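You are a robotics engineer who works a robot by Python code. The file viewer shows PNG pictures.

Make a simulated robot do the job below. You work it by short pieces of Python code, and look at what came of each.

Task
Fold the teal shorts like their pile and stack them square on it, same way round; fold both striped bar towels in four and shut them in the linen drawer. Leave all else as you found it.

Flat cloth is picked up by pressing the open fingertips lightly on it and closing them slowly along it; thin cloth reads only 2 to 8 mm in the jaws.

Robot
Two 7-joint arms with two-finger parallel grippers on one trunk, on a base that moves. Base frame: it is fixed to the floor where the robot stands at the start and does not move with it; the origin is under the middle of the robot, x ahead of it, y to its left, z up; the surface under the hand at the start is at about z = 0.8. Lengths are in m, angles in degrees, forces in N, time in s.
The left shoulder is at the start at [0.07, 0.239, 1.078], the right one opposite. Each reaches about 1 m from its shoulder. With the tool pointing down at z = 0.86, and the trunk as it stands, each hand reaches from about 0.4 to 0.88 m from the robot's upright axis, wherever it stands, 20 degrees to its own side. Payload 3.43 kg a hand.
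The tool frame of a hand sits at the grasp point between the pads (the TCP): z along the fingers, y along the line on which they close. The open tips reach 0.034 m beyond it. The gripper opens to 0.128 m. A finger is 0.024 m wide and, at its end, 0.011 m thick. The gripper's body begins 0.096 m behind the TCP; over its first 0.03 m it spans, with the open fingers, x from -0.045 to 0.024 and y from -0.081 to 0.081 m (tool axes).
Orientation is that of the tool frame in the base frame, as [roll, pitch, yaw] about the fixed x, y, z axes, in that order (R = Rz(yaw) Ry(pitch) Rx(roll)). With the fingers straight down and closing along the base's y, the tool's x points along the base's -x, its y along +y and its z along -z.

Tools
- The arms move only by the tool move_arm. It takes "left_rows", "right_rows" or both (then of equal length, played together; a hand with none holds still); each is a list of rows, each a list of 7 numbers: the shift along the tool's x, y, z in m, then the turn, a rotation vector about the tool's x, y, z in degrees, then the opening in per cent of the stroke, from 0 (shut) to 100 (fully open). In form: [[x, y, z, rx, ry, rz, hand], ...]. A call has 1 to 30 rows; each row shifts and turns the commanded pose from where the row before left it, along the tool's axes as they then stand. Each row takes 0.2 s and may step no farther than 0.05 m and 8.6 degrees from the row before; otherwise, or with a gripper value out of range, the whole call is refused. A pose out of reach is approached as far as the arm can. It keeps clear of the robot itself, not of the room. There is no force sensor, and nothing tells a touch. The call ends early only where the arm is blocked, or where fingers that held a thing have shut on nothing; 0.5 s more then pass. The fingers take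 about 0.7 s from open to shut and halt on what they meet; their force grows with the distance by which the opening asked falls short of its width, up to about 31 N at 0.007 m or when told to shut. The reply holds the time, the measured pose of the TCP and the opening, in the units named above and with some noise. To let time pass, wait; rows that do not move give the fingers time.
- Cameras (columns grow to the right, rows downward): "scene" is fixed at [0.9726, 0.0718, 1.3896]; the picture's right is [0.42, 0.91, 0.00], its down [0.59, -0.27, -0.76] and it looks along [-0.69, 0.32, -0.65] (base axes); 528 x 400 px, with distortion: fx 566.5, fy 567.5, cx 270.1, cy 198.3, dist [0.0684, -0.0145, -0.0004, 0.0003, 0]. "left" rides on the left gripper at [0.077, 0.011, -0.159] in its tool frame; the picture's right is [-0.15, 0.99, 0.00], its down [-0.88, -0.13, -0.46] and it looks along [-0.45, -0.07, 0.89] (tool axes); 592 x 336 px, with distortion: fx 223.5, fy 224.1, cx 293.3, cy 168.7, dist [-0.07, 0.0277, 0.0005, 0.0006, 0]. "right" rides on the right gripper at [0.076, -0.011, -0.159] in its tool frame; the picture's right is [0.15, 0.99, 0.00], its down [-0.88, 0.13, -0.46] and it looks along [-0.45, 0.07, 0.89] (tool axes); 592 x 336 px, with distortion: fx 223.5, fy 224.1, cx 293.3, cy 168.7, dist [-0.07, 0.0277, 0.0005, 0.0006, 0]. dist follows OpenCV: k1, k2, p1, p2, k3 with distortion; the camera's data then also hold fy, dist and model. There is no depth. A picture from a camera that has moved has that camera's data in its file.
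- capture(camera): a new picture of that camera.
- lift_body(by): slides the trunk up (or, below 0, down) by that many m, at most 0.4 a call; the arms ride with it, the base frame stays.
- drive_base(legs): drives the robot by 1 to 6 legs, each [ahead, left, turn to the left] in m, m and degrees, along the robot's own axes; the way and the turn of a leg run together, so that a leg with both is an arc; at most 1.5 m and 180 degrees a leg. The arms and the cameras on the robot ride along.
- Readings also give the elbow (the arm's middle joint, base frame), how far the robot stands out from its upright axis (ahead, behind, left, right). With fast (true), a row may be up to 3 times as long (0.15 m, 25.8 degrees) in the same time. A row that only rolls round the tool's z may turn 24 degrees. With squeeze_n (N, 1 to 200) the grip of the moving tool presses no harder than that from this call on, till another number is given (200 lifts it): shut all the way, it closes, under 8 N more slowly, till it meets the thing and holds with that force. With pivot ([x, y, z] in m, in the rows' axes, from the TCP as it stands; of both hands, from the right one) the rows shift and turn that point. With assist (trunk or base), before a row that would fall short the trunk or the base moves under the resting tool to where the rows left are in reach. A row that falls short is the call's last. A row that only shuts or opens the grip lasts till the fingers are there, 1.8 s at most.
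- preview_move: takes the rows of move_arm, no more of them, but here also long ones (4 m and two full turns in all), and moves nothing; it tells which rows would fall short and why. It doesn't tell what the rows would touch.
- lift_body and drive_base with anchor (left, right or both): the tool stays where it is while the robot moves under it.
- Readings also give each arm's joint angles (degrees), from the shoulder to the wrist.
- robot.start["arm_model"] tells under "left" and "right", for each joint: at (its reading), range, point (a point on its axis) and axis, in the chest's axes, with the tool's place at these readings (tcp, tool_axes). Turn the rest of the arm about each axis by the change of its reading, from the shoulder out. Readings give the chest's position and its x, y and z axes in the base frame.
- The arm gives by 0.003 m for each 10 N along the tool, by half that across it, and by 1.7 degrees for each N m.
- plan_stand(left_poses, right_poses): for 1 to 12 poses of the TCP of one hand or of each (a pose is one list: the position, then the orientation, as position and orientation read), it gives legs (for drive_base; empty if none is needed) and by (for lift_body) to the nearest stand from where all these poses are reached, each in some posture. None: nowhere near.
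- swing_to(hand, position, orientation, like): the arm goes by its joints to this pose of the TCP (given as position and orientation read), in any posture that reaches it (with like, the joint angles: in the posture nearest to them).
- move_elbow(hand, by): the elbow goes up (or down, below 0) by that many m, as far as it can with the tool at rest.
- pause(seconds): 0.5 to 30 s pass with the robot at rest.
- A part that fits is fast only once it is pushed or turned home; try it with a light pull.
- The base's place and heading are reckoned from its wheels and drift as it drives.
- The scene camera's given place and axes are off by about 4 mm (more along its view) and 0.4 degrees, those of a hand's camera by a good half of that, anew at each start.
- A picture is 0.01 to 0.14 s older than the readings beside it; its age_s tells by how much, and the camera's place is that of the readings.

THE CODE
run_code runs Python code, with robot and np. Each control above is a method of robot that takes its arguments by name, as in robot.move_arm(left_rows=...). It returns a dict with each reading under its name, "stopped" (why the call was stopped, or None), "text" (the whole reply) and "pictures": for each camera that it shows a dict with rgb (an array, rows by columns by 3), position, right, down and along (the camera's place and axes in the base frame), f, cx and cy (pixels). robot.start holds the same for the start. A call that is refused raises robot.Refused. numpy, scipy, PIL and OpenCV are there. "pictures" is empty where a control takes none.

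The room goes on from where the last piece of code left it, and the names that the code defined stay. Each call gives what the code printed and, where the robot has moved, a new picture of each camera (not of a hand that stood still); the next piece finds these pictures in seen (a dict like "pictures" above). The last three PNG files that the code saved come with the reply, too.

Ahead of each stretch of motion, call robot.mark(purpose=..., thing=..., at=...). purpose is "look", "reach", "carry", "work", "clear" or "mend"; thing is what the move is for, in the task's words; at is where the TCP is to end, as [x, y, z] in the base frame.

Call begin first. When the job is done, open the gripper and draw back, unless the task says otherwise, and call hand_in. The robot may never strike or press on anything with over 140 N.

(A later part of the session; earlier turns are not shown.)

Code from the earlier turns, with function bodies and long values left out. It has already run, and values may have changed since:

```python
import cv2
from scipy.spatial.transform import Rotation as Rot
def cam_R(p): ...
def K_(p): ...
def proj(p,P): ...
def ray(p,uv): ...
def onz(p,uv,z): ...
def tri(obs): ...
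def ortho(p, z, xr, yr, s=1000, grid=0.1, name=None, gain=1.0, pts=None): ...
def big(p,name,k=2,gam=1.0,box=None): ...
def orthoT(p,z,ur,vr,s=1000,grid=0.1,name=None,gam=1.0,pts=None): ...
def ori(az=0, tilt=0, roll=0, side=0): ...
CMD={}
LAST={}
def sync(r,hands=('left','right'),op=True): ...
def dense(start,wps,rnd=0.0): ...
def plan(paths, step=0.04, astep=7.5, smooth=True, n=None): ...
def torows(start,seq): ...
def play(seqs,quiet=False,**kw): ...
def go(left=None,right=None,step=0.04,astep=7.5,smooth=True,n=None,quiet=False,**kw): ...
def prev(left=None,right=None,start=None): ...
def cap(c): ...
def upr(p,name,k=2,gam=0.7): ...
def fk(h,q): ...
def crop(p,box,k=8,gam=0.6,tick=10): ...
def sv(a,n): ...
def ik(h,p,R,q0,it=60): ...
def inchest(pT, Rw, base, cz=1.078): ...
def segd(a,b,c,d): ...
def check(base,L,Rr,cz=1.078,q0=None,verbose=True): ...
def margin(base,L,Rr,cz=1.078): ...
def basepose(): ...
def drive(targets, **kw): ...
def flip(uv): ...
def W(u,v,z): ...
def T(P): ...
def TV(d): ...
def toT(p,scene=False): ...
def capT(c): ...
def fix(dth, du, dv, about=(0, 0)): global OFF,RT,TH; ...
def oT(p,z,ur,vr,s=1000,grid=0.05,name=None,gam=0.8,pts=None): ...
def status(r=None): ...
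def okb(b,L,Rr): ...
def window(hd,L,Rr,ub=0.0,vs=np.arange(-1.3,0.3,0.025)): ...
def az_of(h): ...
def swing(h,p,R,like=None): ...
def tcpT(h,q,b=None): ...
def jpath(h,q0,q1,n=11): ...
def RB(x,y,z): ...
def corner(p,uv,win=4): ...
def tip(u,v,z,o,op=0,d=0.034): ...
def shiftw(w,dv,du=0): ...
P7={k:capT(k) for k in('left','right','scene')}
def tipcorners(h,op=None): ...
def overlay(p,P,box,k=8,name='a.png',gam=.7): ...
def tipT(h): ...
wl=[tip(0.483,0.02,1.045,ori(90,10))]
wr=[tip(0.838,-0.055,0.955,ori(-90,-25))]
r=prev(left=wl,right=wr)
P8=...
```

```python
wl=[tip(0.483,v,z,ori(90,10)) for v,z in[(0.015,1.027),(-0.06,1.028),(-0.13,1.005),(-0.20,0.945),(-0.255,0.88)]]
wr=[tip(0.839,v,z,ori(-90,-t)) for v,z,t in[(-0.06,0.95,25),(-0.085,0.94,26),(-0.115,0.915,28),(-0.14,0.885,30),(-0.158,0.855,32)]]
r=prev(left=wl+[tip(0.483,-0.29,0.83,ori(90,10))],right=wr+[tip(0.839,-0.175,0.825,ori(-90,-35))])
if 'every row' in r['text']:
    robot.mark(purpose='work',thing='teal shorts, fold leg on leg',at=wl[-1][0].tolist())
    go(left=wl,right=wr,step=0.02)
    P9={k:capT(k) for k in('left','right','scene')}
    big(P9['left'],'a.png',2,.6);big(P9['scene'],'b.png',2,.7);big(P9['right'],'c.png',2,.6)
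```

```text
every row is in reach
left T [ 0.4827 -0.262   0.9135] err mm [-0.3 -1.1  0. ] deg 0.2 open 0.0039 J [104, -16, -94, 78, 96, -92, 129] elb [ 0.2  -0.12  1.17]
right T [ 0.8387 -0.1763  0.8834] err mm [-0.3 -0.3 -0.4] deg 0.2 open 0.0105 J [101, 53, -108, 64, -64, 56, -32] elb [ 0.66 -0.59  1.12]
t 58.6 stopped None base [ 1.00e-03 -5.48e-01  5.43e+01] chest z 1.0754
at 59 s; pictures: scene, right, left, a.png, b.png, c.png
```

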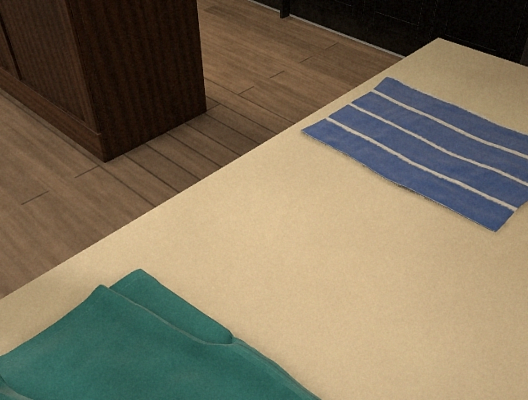

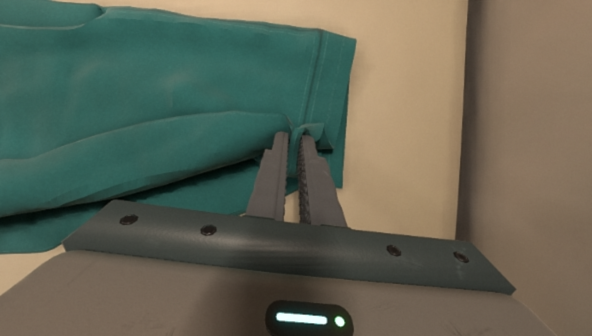

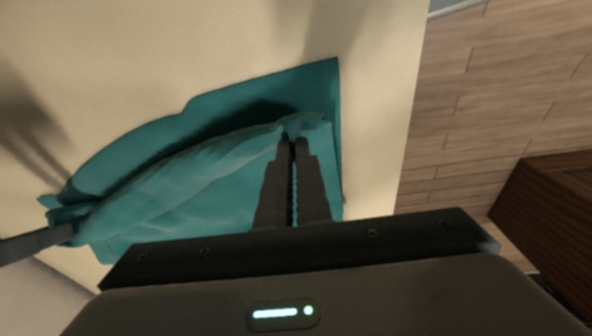

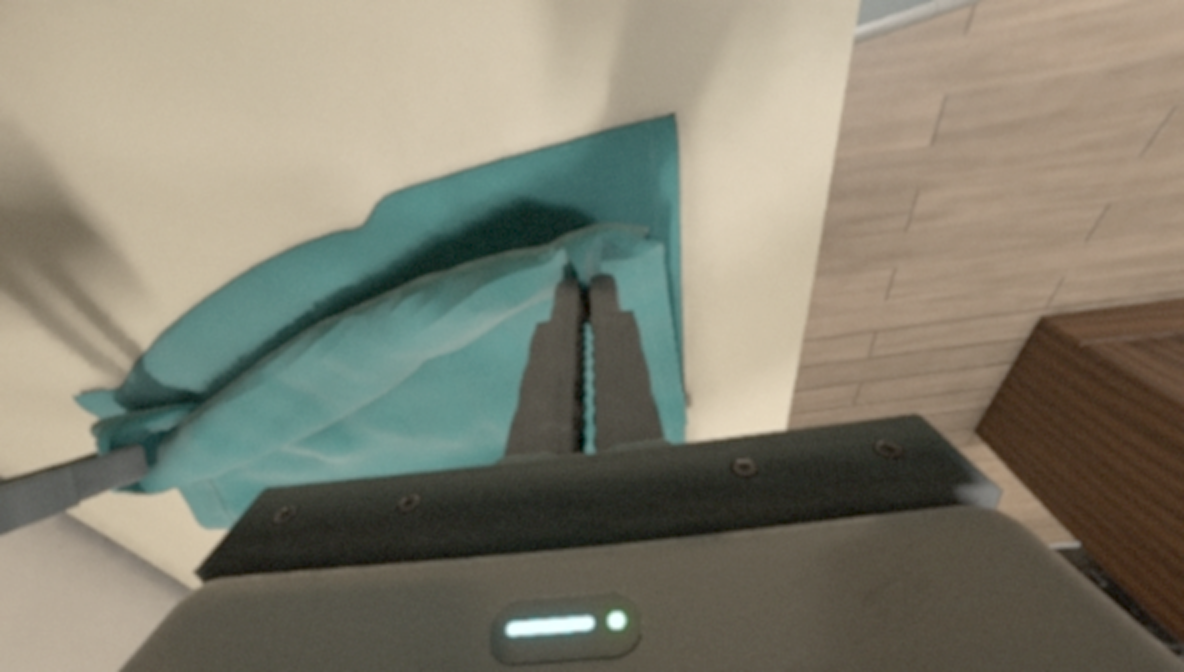

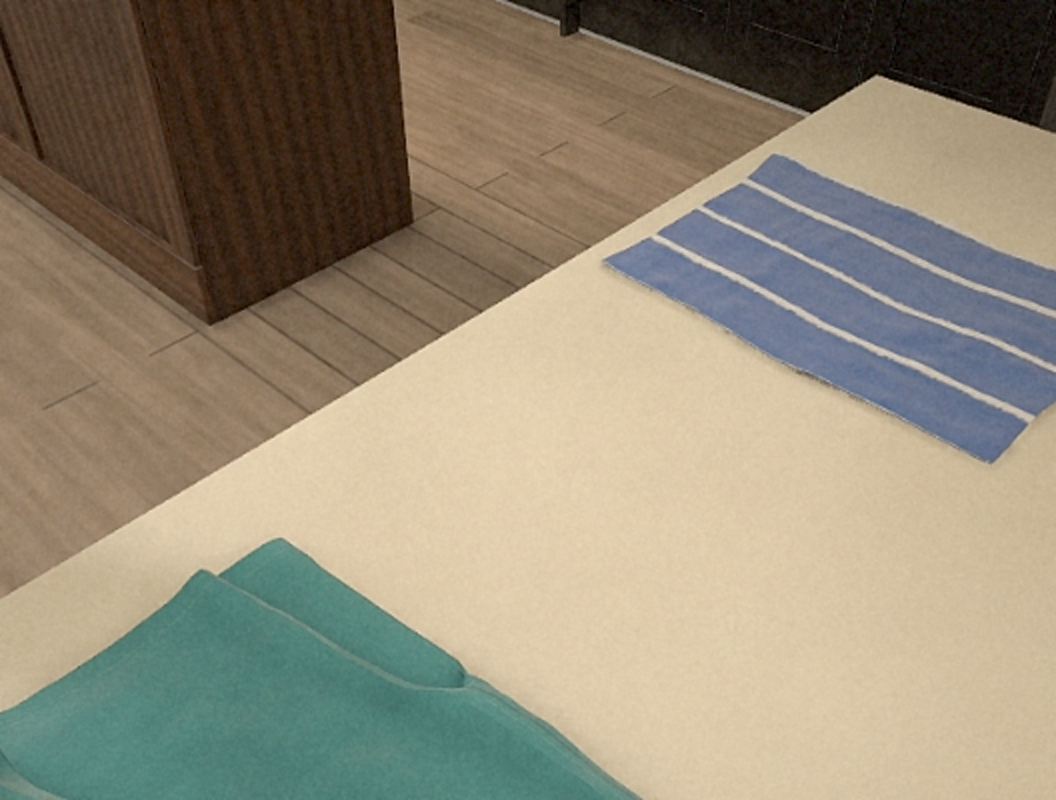

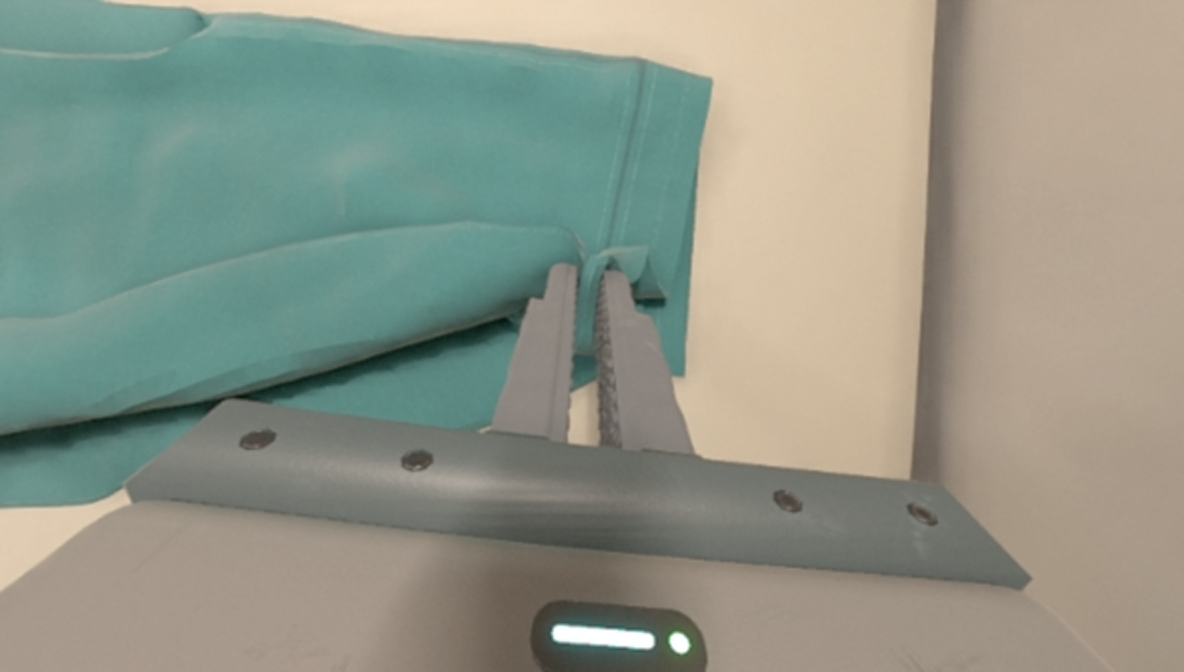

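```python
oT(P9['scene'],0.808,(0.35,0.8),(-0.3,0.1),s=1800,name='a.png');oT(P9['right'],0.812,(0.45,1.0),(-0.35,0.1),s=1700,name='b.png',gam=.6);oT(P9['left'],0.806,(0.33,1.0),(-0.4,0.05),s=1500,name='c.png',gam=.6);
```

```text
at 59 s; pictures: a.png, b.png, c.png
```

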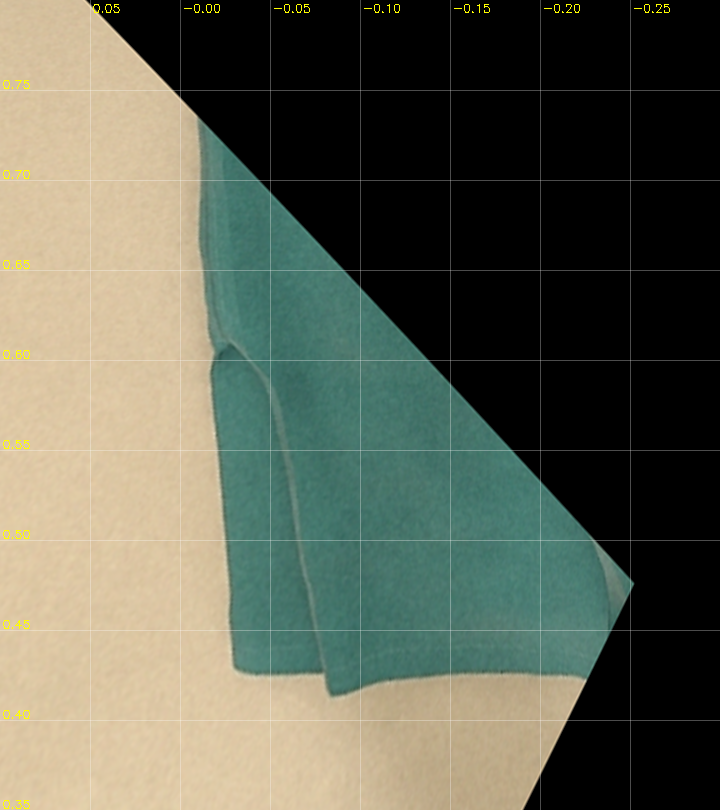

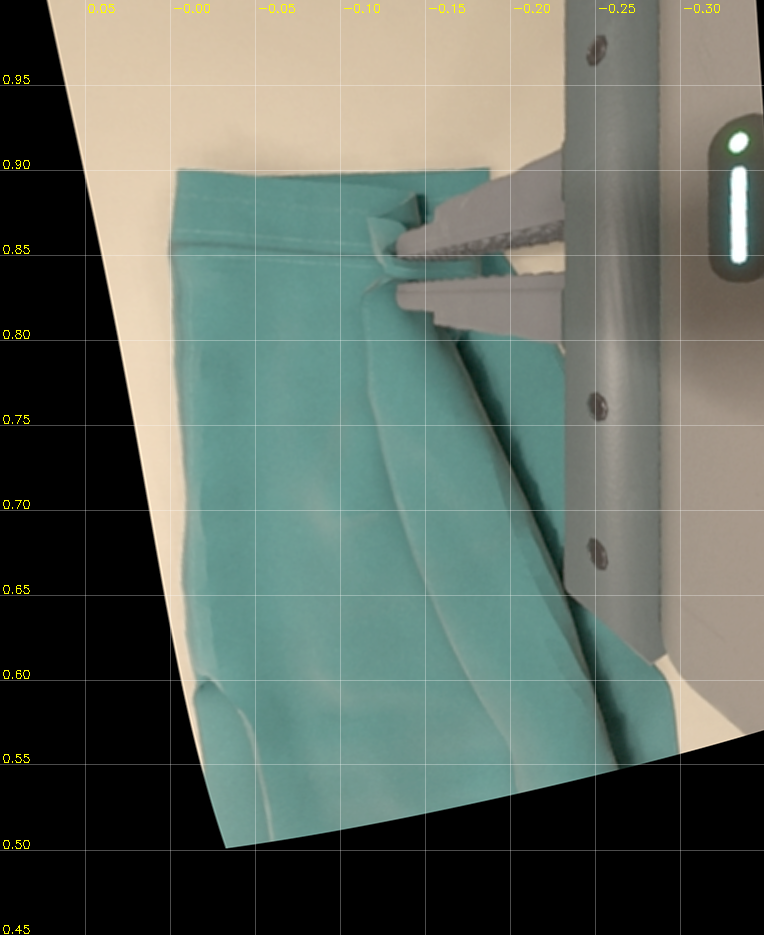

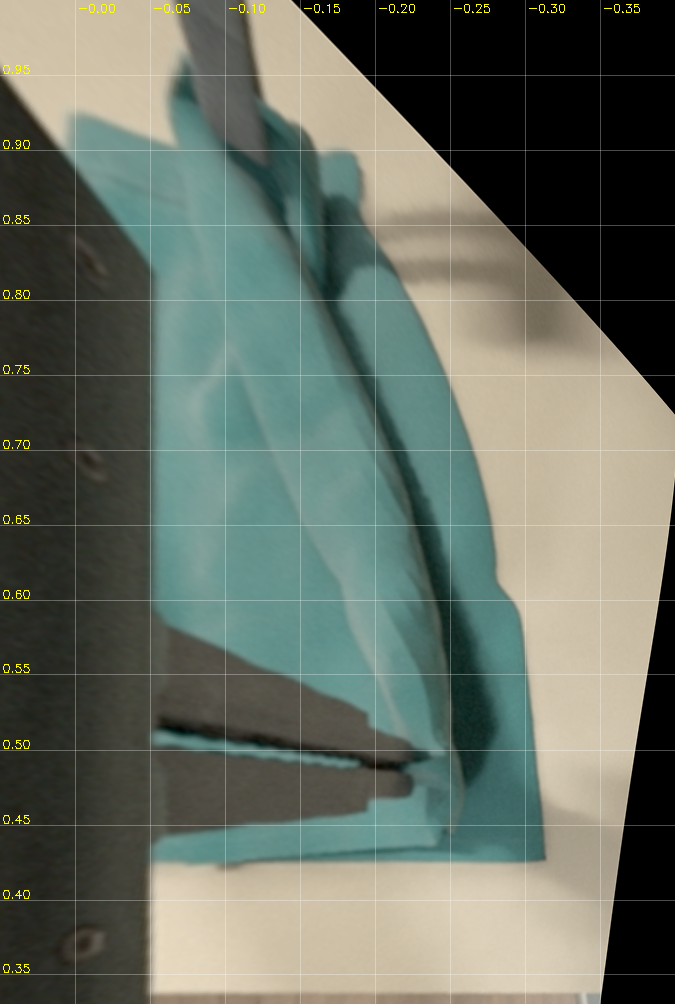

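```python
wl=[tip(u,v,z,ori(90,10)) for u,v,z in[(0.485,-0.15,0.97),(0.487,-0.05,1.03),(0.489,0.05,1.045)]]
wr=[tip(0.839,v,z,ori(-90,-t)) for v,z,t in[(-0.115,0.90,30),(-0.08,0.93,28),(-0.058,0.94,28)]]
r=prev(left=wl,right=wr)
if 'every row' in r['text']:
    robot.mark(purpose='mend',thing='teal shorts, fold leg on leg',at=wl[-1][0].tolist())
    go(left=wl,right=wr,step=0.03)
    P8={k:capT(k) for k in('left','right','scene')}
    oT(P8['left'],0.812,(0.33,0.8),(-0.15,0.2),s=2000,name='a.png',gam=.5);oT(P8['right'],0.806,(0.4,1.0),(-0.25,0.15),s=1500,name='b.png',gam=.6)
```

```text
every row is in reach
left T [0.4914 0.0445 1.0802] err mm [2.4 0.4 1.7] deg 0.1 open 0.0039 J [110, -20, -93, 9, 93, -103, 64] elb [ 0.21 -0.16  1.21]
right T [ 0.8388 -0.0744  0.9705] err mm [-0.2 -0.4  0.5] deg 0.2 open 0.0105 J [103, 32, -107, 32, -58, 71, -38] elb [ 0.61 -0.44  1.15]
t 62.7 stopped None base [ 1.00e-03 -5.48e-01  5.43e+01] chest z 1.0771
at 63 s; pictures: scene, right, left, a.png, b.png
```

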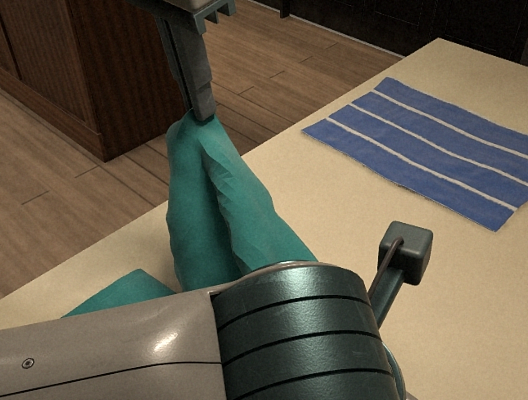

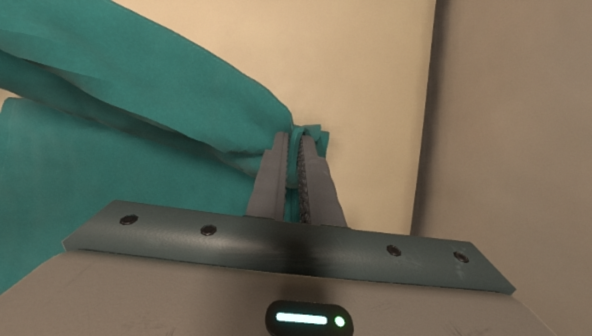

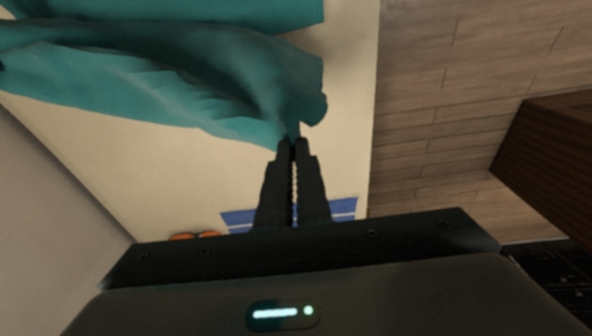

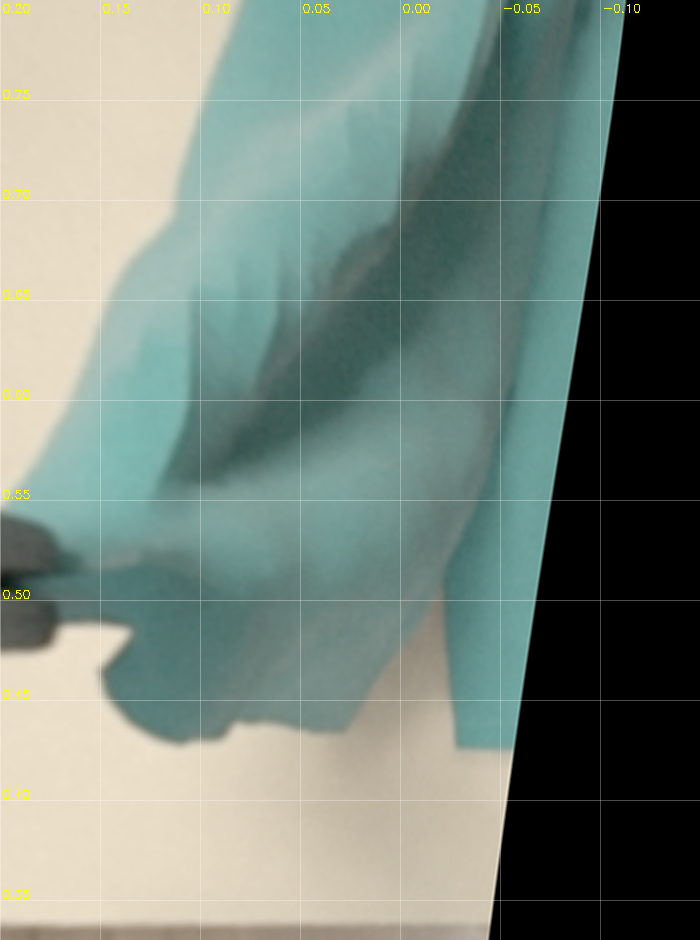

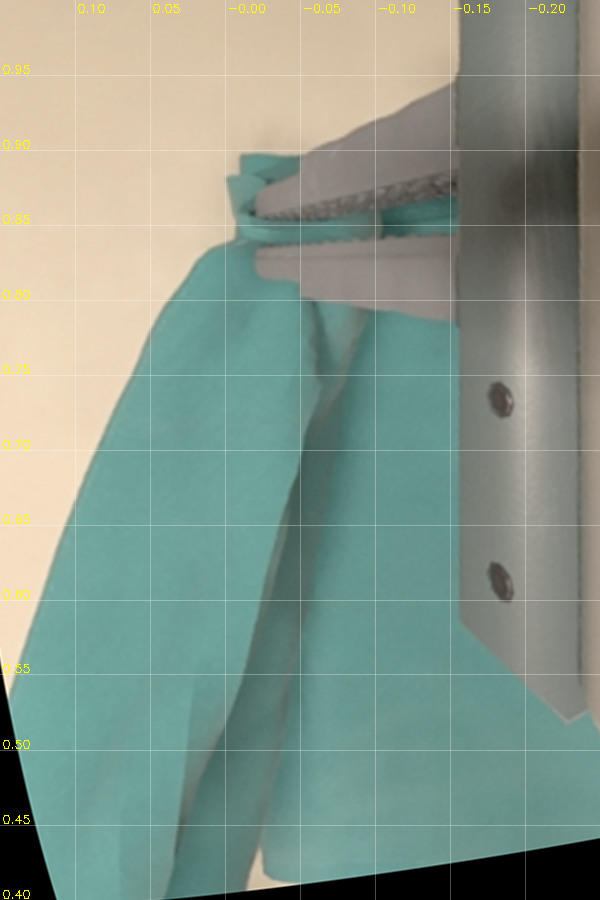

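```python
wl=[tip(u,v,z,ori(90,10)) for u,v,z in[(0.486,0.0,1.03),(0.484,-0.06,1.012),(0.483,-0.14,0.945)]]
wr=[tip(0.839,v,z,ori(-90,-t)) for v,z,t in[(-0.062,0.925,30),(-0.082,0.90,33),(-0.112,0.872,37)]]
r=prev(left=wl,right=wr)
if 'every row' in r['text']:
    robot.mark(purpose='work',thing='teal shorts, fold leg on leg',at=wl[-1][0].tolist())
    go(left=wl,right=wr,step=0.02)
    P9={k:capT(k) for k in('left','right','scene')}
    oT(P9['scene'],0.808,(0.35,0.8),(-0.3,0.1),s=1800,name='a.png');oT(P9['right'],0.812,(0.45,1.0),(-0.35,0.1),s=1700,name='b.png',gam=.6)
```

```text
every row is in reach
left T [ 0.4828 -0.1469  0.9789] err mm [-0.2 -1.   0.4] deg 0.1 open 0.0039 J [108, -9, -94, 70, 99, -94, 114] elb [ 0.16 -0.08  1.2 ]
right T [ 0.8385 -0.1327  0.8986] err mm [-0.5 -0.2 -0.6] deg 0.2 open 0.0105 J [99, 49, -106, 60, -61, 53, -34] elb [ 0.66 -0.56  1.11]
t 67.7 stopped None base [ 1.00e-03 -5.48e-01  5.43e+01] chest z 1.0755
at 68 s; pictures: scene, right, left, a.png, b.png
```

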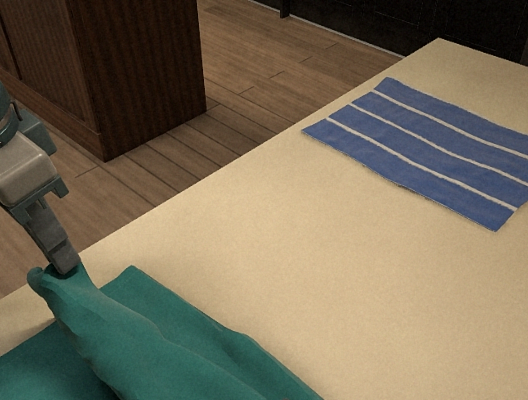

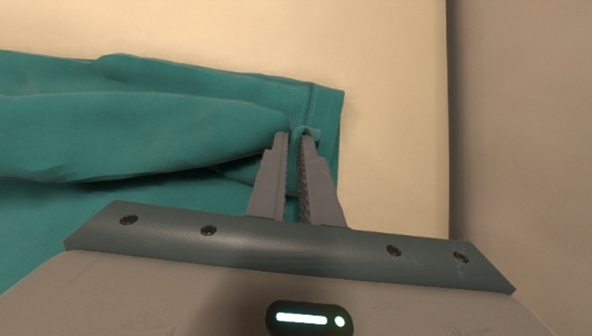

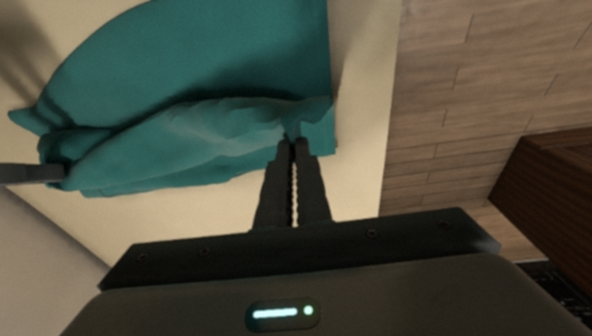

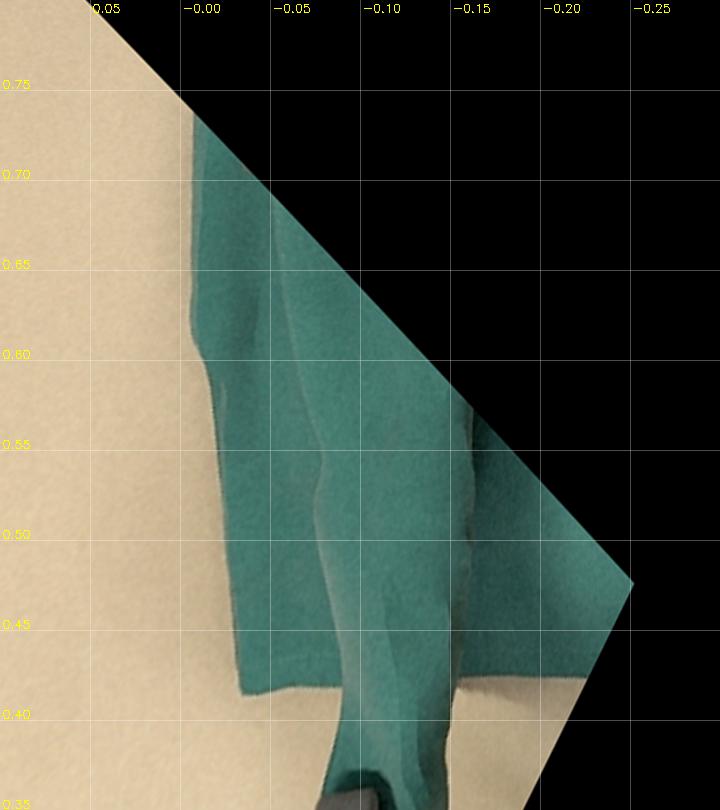

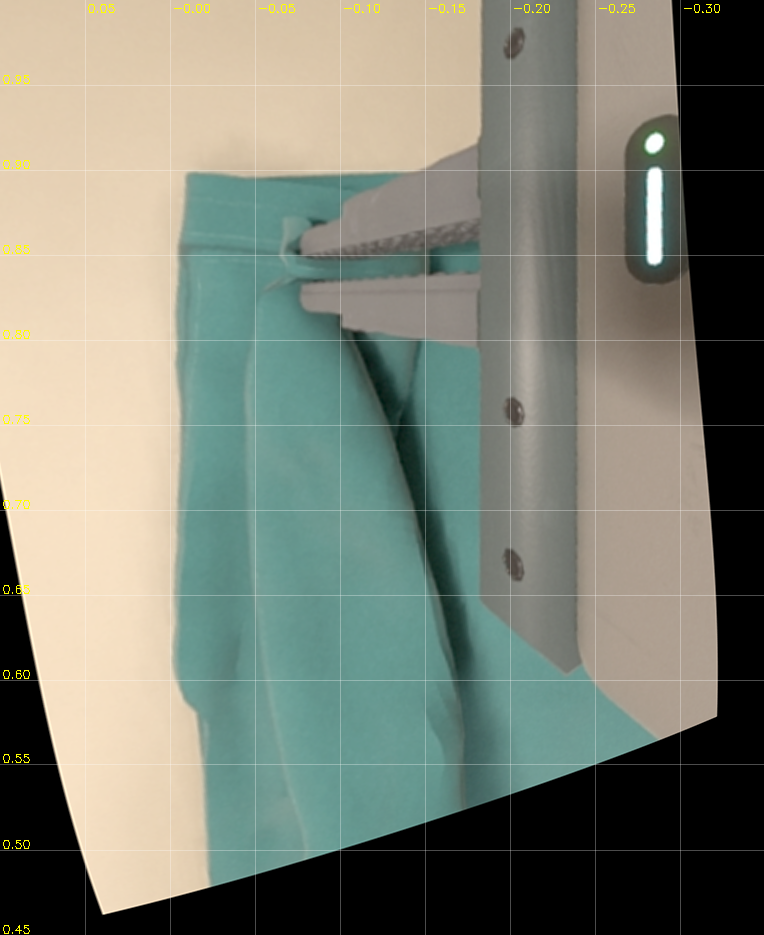

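```python
wl=[tip(u,v,z,ori(90,t)) for u,v,z,t in[(0.482,-0.205,0.885,15),(0.481,-0.258,0.838,20)]]
wr=[tip(0.841,v,z,ori(-90,-t)) for v,z,t in[(-0.137,0.85,46),(-0.16,0.83,55)]]
r=prev(left=wl,right=wr)
if 'every row' in r['text']:
    robot.mark(purpose='work',thing='teal shorts, fold leg on leg',at=wl[-1][0].tolist())
    go(left=wl,right=wr,step=0.02,astep=4)
    P9={k:capT(k) for k in('left','right','scene')}
    oT(P9['scene'],0.808,(0.35,0.8),(-0.3,0.1),s=1800,name='a.png');big(P9['right'],'b.png',2,.6);big(P9['left'],'c.png',2,.6)
```

```text
every row is in reach
left T [ 0.4802 -0.2706  0.8699] err mm [-0.8 -1.  -0. ] deg 0.4 open 0.0039 J [104, -21, -102, 80, 92, -90, 135] elb [ 0.21 -0.15  1.16]
right T [ 0.8406 -0.1877  0.8495] err mm [-0.4  0.2 -0. ] deg 0.2 open 0.0105 J [84, 63, -94, 72, -49, 34, -51] elb [ 0.66 -0.66  1.05]
t 71.1 stopped None base [ 1.00e-03 -5.48e-01  5.43e+01] chest z 1.0752
at 71 s; pictures: scene, right, left, a.png, b.png, c.png
```

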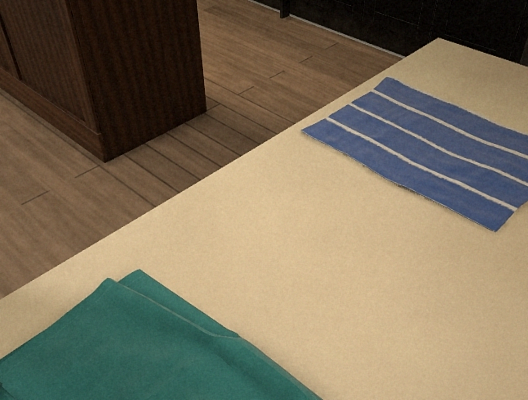

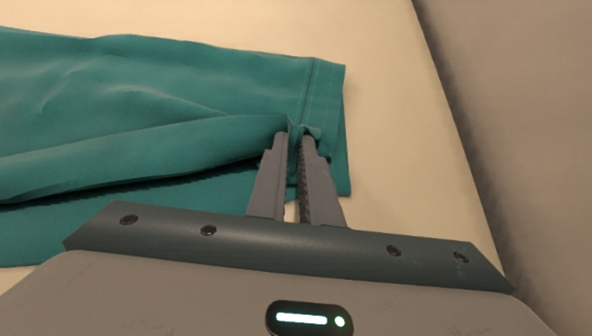

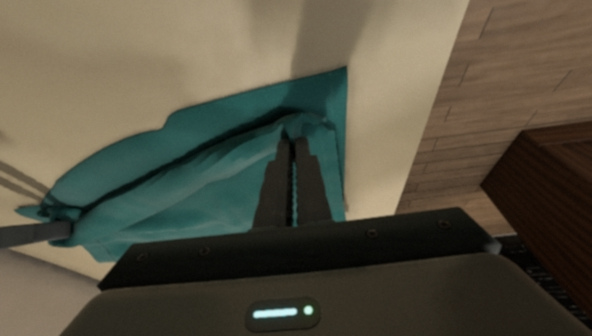

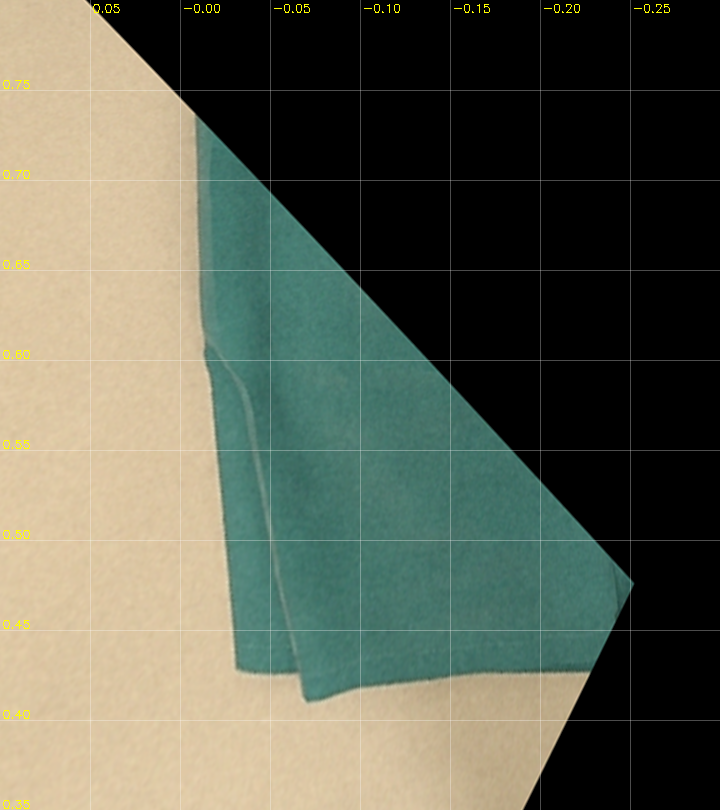

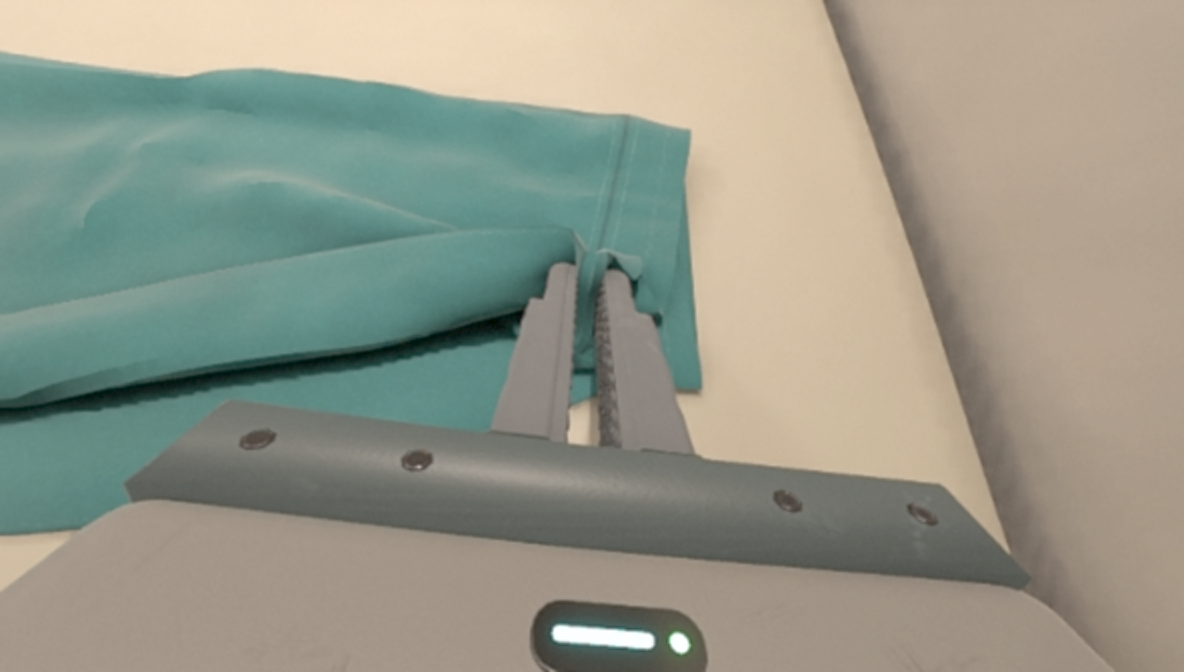

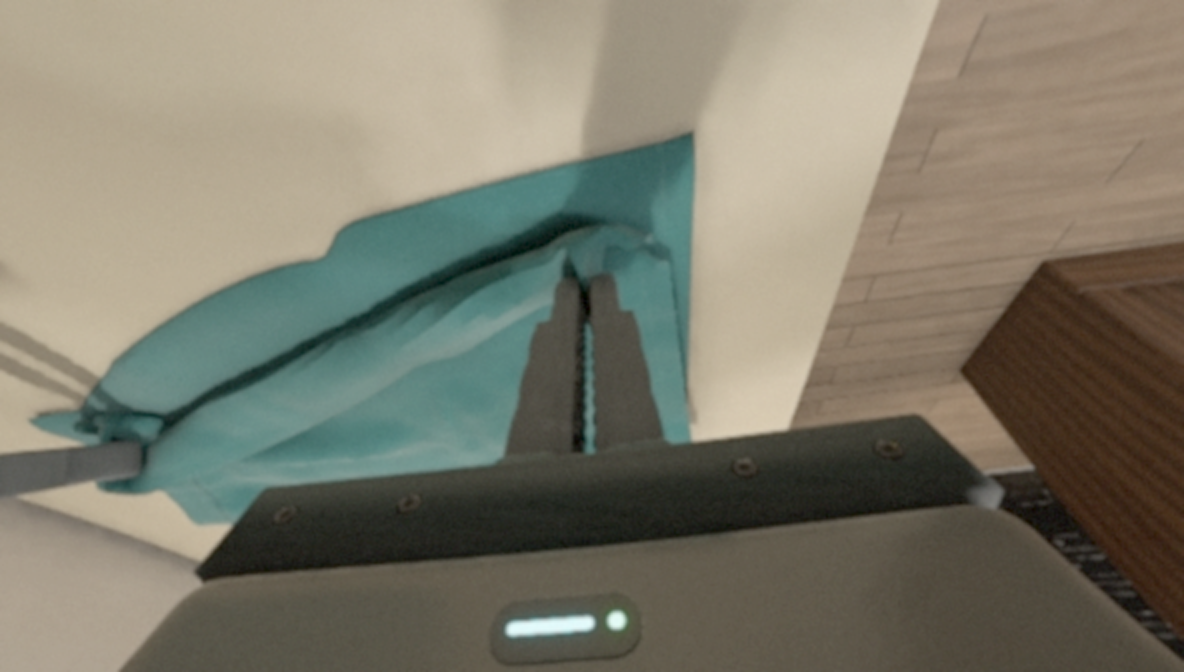

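```python
D=0.075
wl=[tip(u,v,z,ori(90,t)) for u,v,z,t in[(0.483,-0.15,0.965,12),(0.487,-0.02,1.04,8)]]
wr=[tip(0.839,v,z,ori(-90,-t)) for v,z,t in[(-0.115,0.895,40),(-0.062,0.95,28)]]
dl=[tip(u,v,z,ori(90,t)) for u,v,z,t in[(0.484,0.0,1.025,8),(0.481,-0.06,1.005,8),(0.478,-0.135,0.94,8),(0.475,-0.19,0.88,8),(0.474,-0.225,0.845,8)]]
dr=[tip(0.84,v,z,ori(-90,-t)) for v,z,t in[(-0.012,0.94,30),(-0.045,0.92,34),(-0.085,0.88,42),(-0.115,0.85,50),(-0.14,0.83,55)]]
r=prev(left=wl+[shiftw(w,-D) for w in dl],right=wr+[shiftw(w,-D) for w in dr])
if 'every row' in r['text']:
    robot.mark(purpose='mend',thing='teal shorts, fold leg on leg',at=dl[2][0].tolist())
    go(left=wl,right=wr,step=0.03,quiet=True)
    b=basepose();drive([(b[0],b[1]+D,b[2])])
    P8={k:capT(k) for k in('left','right','scene')}
    oT(P8['left'],0.806,(0.3,1.1),(-0.15,0.25),s=1200,name='a.png',gam=.5);oT(P8['right'],0.806,(0.4,1.1),(-0.25,0.2),s=1400,name='b.png',gam=.6)
```

```text
every row is in reach
left T [0.4877 0.0491 1.0736] err mm [0. 0. 0.] deg 0.0 open 0.0039 J [112, -10, -91, 43, 100, -102, 88] elb [ 0.15 -0.02  1.23]
right T [ 0.8389 -0.0042  0.9793] err mm [0. 0. 0.] deg 0.0 open 0.0105 J [104, 32, -107, 34, -59, 72, -38] elb [ 0.61 -0.37  1.16]
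t 77.0 stopped None base [-2.00e-03 -4.74e-01  5.43e+01] chest z 1.0766
base T [-2.00e-03 -4.74e-01  5.43e+01]
at 77 s; pictures: scene, right, left, a.png, b.png
```

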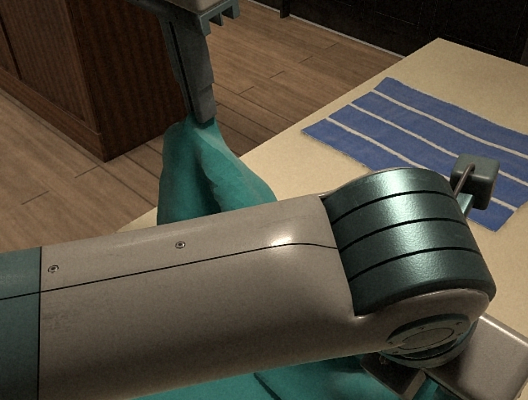

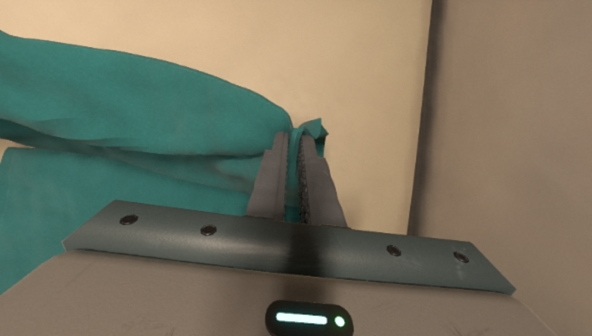

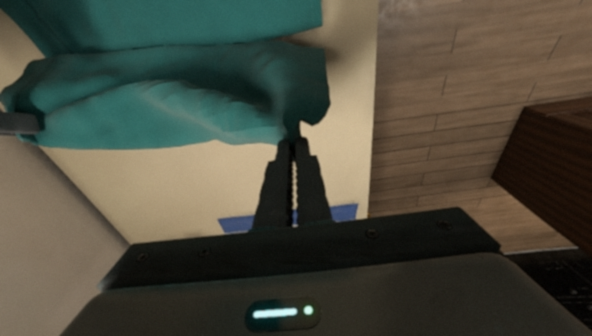

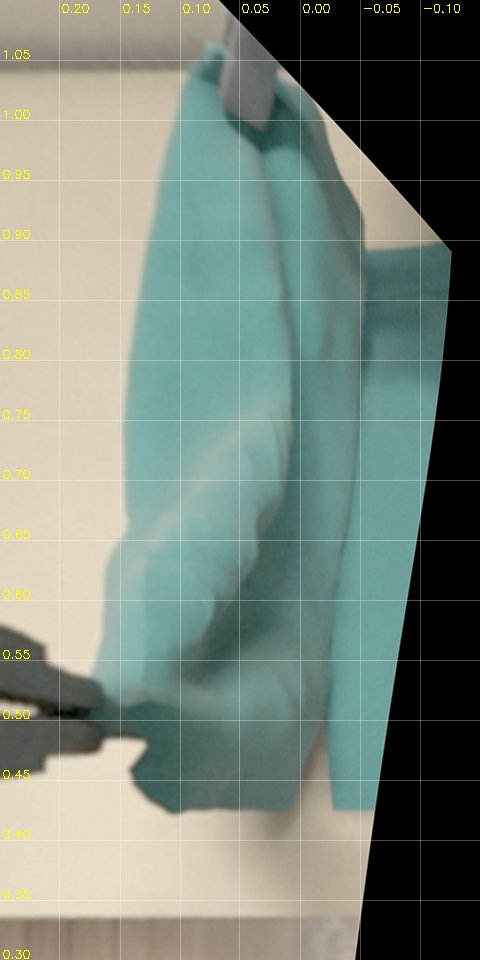

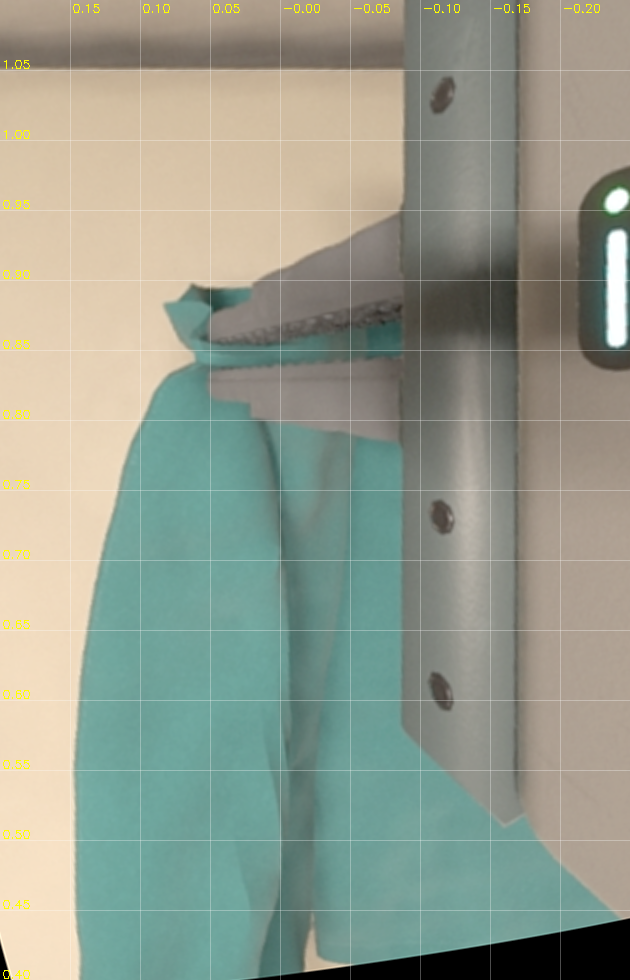

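```python
ul=[tip(0.486,0.045,1.06,ori(90,8))];ur=[tip(0.839,0.012,0.978,ori(-90,-28))]
dl=[tip(u,v,z,ori(90,t)) for u,v,z,t in[(0.484,0.0,1.03,8),(0.481,-0.06,1.005,8),(0.478,-0.135,0.94,8),(0.476,-0.18,0.89,8)]]
dr=[tip(0.84,v,z,ori(-90,-t)) for v,z,t in[(-0.015,0.955,30),(-0.045,0.925,34),(-0.085,0.882,42),(-0.108,0.855,48)]]
r=prev(left=ul+dl,right=ur+dr)
if 'every row' in r['text']:
    robot.mark(purpose='work',thing='teal shorts, fold leg on leg',at=dl[-1][0].tolist())
    go(left=ul+dl,right=ur+dr,step=0.02)
    P9={k:capT(k) for k in('left','right','scene')}
    oT(P9['scene'],0.808,(0.35,0.8),(-0.3,0.1),s=1800,name='a.png');oT(P9['right'],0.812,(0.45,1.0),(-0.35,0.1),s=1700,name='b.png',gam=.6);big(P9['right'],'c.png',2,.6)
```

```text
every row is in reach
left T [ 0.4752 -0.1852  0.9234] err mm [-0.8 -0.4 -0.3] deg 0.0 open 0.0039 J [104, -14, -94, 79, 99, -91, 129] elb [ 0.19 -0.04  1.18]
right T [ 0.8397 -0.1336  0.8779] err mm [-0.3 -0.3  0.1] deg 0.2 open 0.0105 J [93, 64, -100, 74, -57, 41, -41] elb [ 0.66 -0.6   1.08]
t 84.1 stopped None base [-2.00e-03 -4.74e-01  5.43e+01] chest z 1.076
at 84 s; pictures: scene, right, left, a.png, b.png, c.png
```

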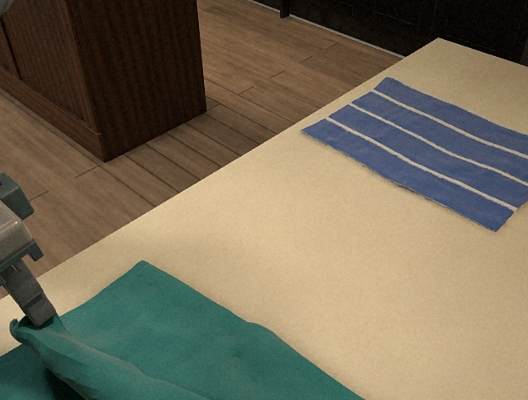

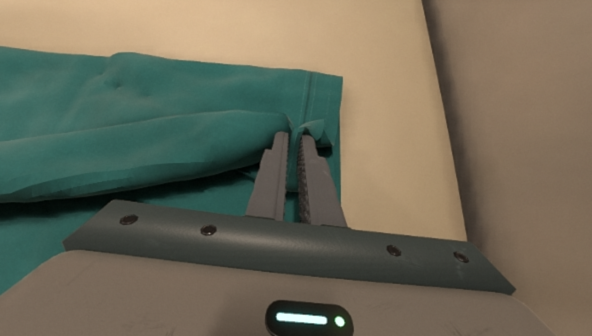

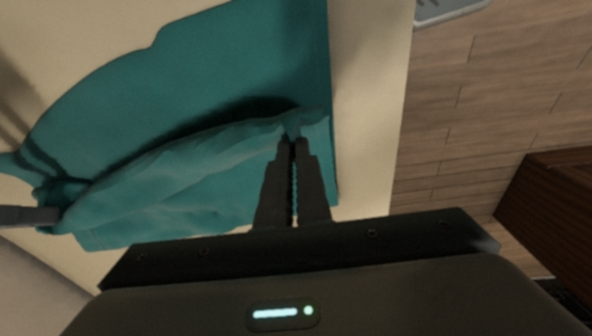

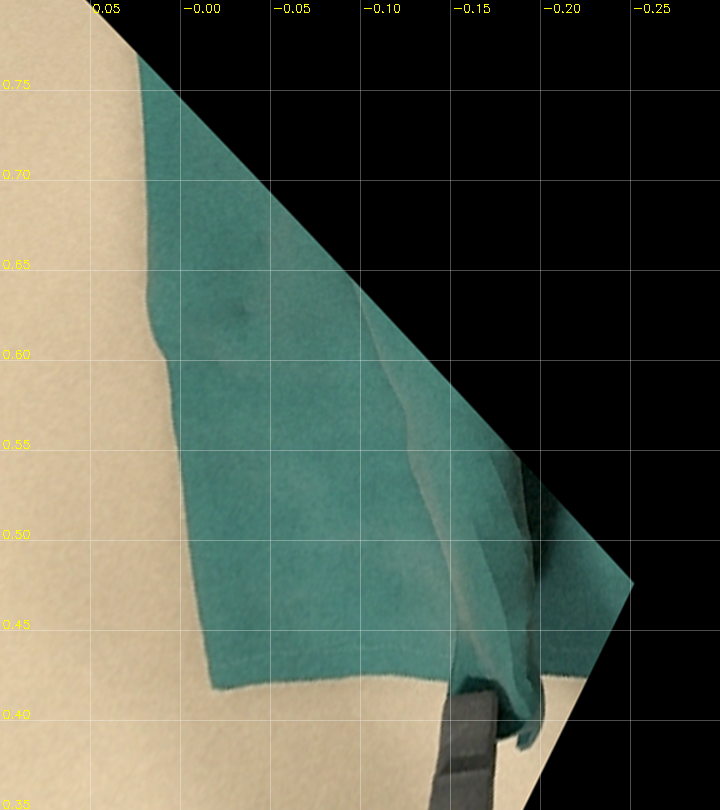

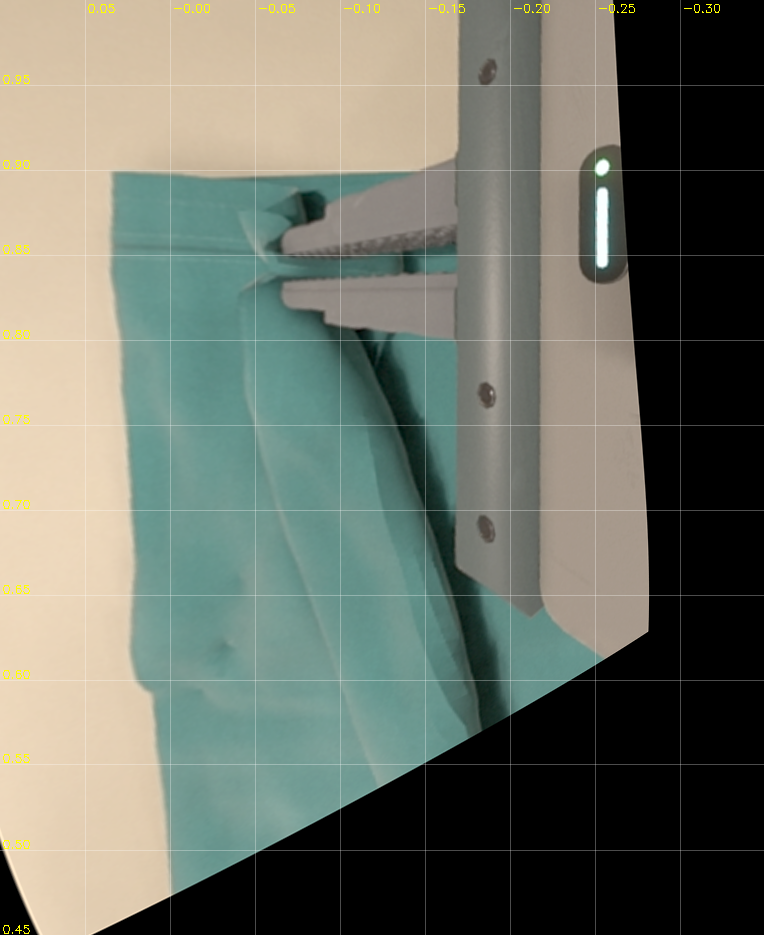

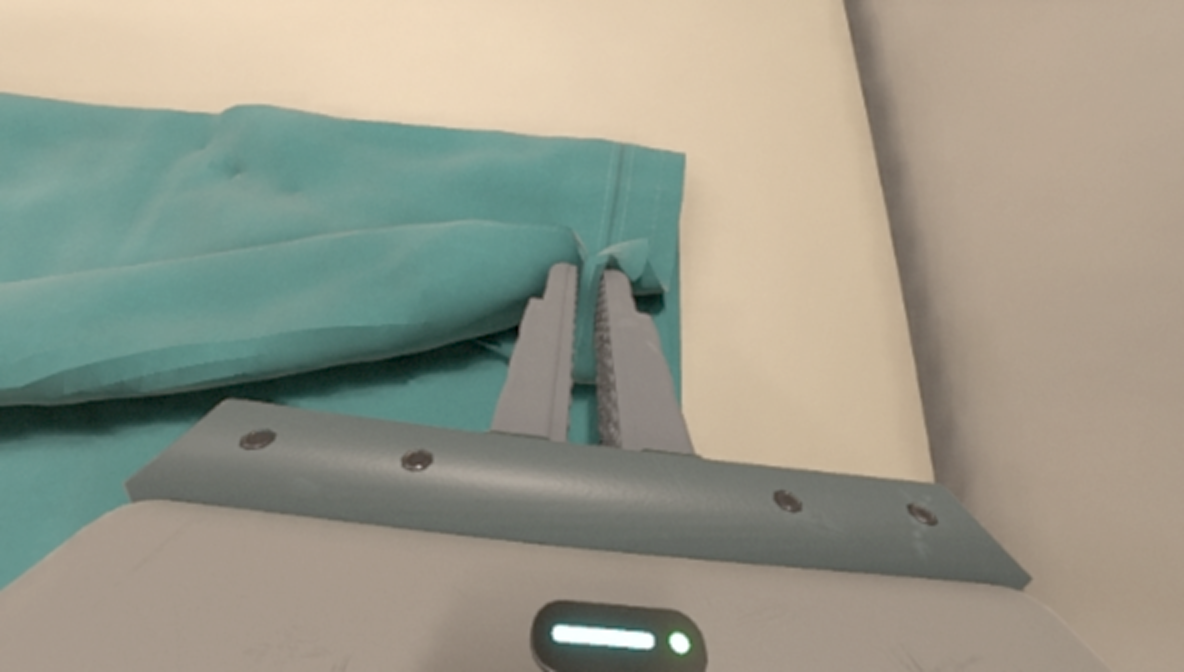

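```python
dl=[tip(0.474,-0.23,0.845,ori(90,10))];dr=[tip(0.841,-0.152,0.835,ori(-90,-55))]
r=prev(left=dl,right=dr)
if 'every row' in r['text']:
    go(left=dl,right=dr,step=0.018,astep=4)
    P9={k:capT(k) for k in('left','right','scene')}
    oT(P9['scene'],0.808,(0.35,0.8),(-0.3,0.1),s=1800,name='a.png');oT(P9['right'],0.812,(0.45,1.0),(-0.35,0.1),s=1700,name='b.png',gam=.6);big(P9['right'],'c.png',2,.6)
```

```text
every row is in reach
left T [ 0.4735 -0.2354  0.878 ] err mm [-0.5  0.6 -0.5] deg 0.1 open 0.0039 J [102, -19, -96, 82, 96, -89, 136] elb [ 0.21 -0.06  1.15]
right T [ 0.8406 -0.1787  0.8548] err mm [-0.4  1.1  0.3] deg 0.0 open 0.0105 J [84, 71, -94, 79, -48, 35, -53] elb [ 0.65 -0.65  1.06]
t 85.8 stopped None base [-2.00e-03 -4.74e-01  5.44e+01] chest z 1.076
at 86 s; pictures: scene, right, left, a.png, b.png, c.png
```

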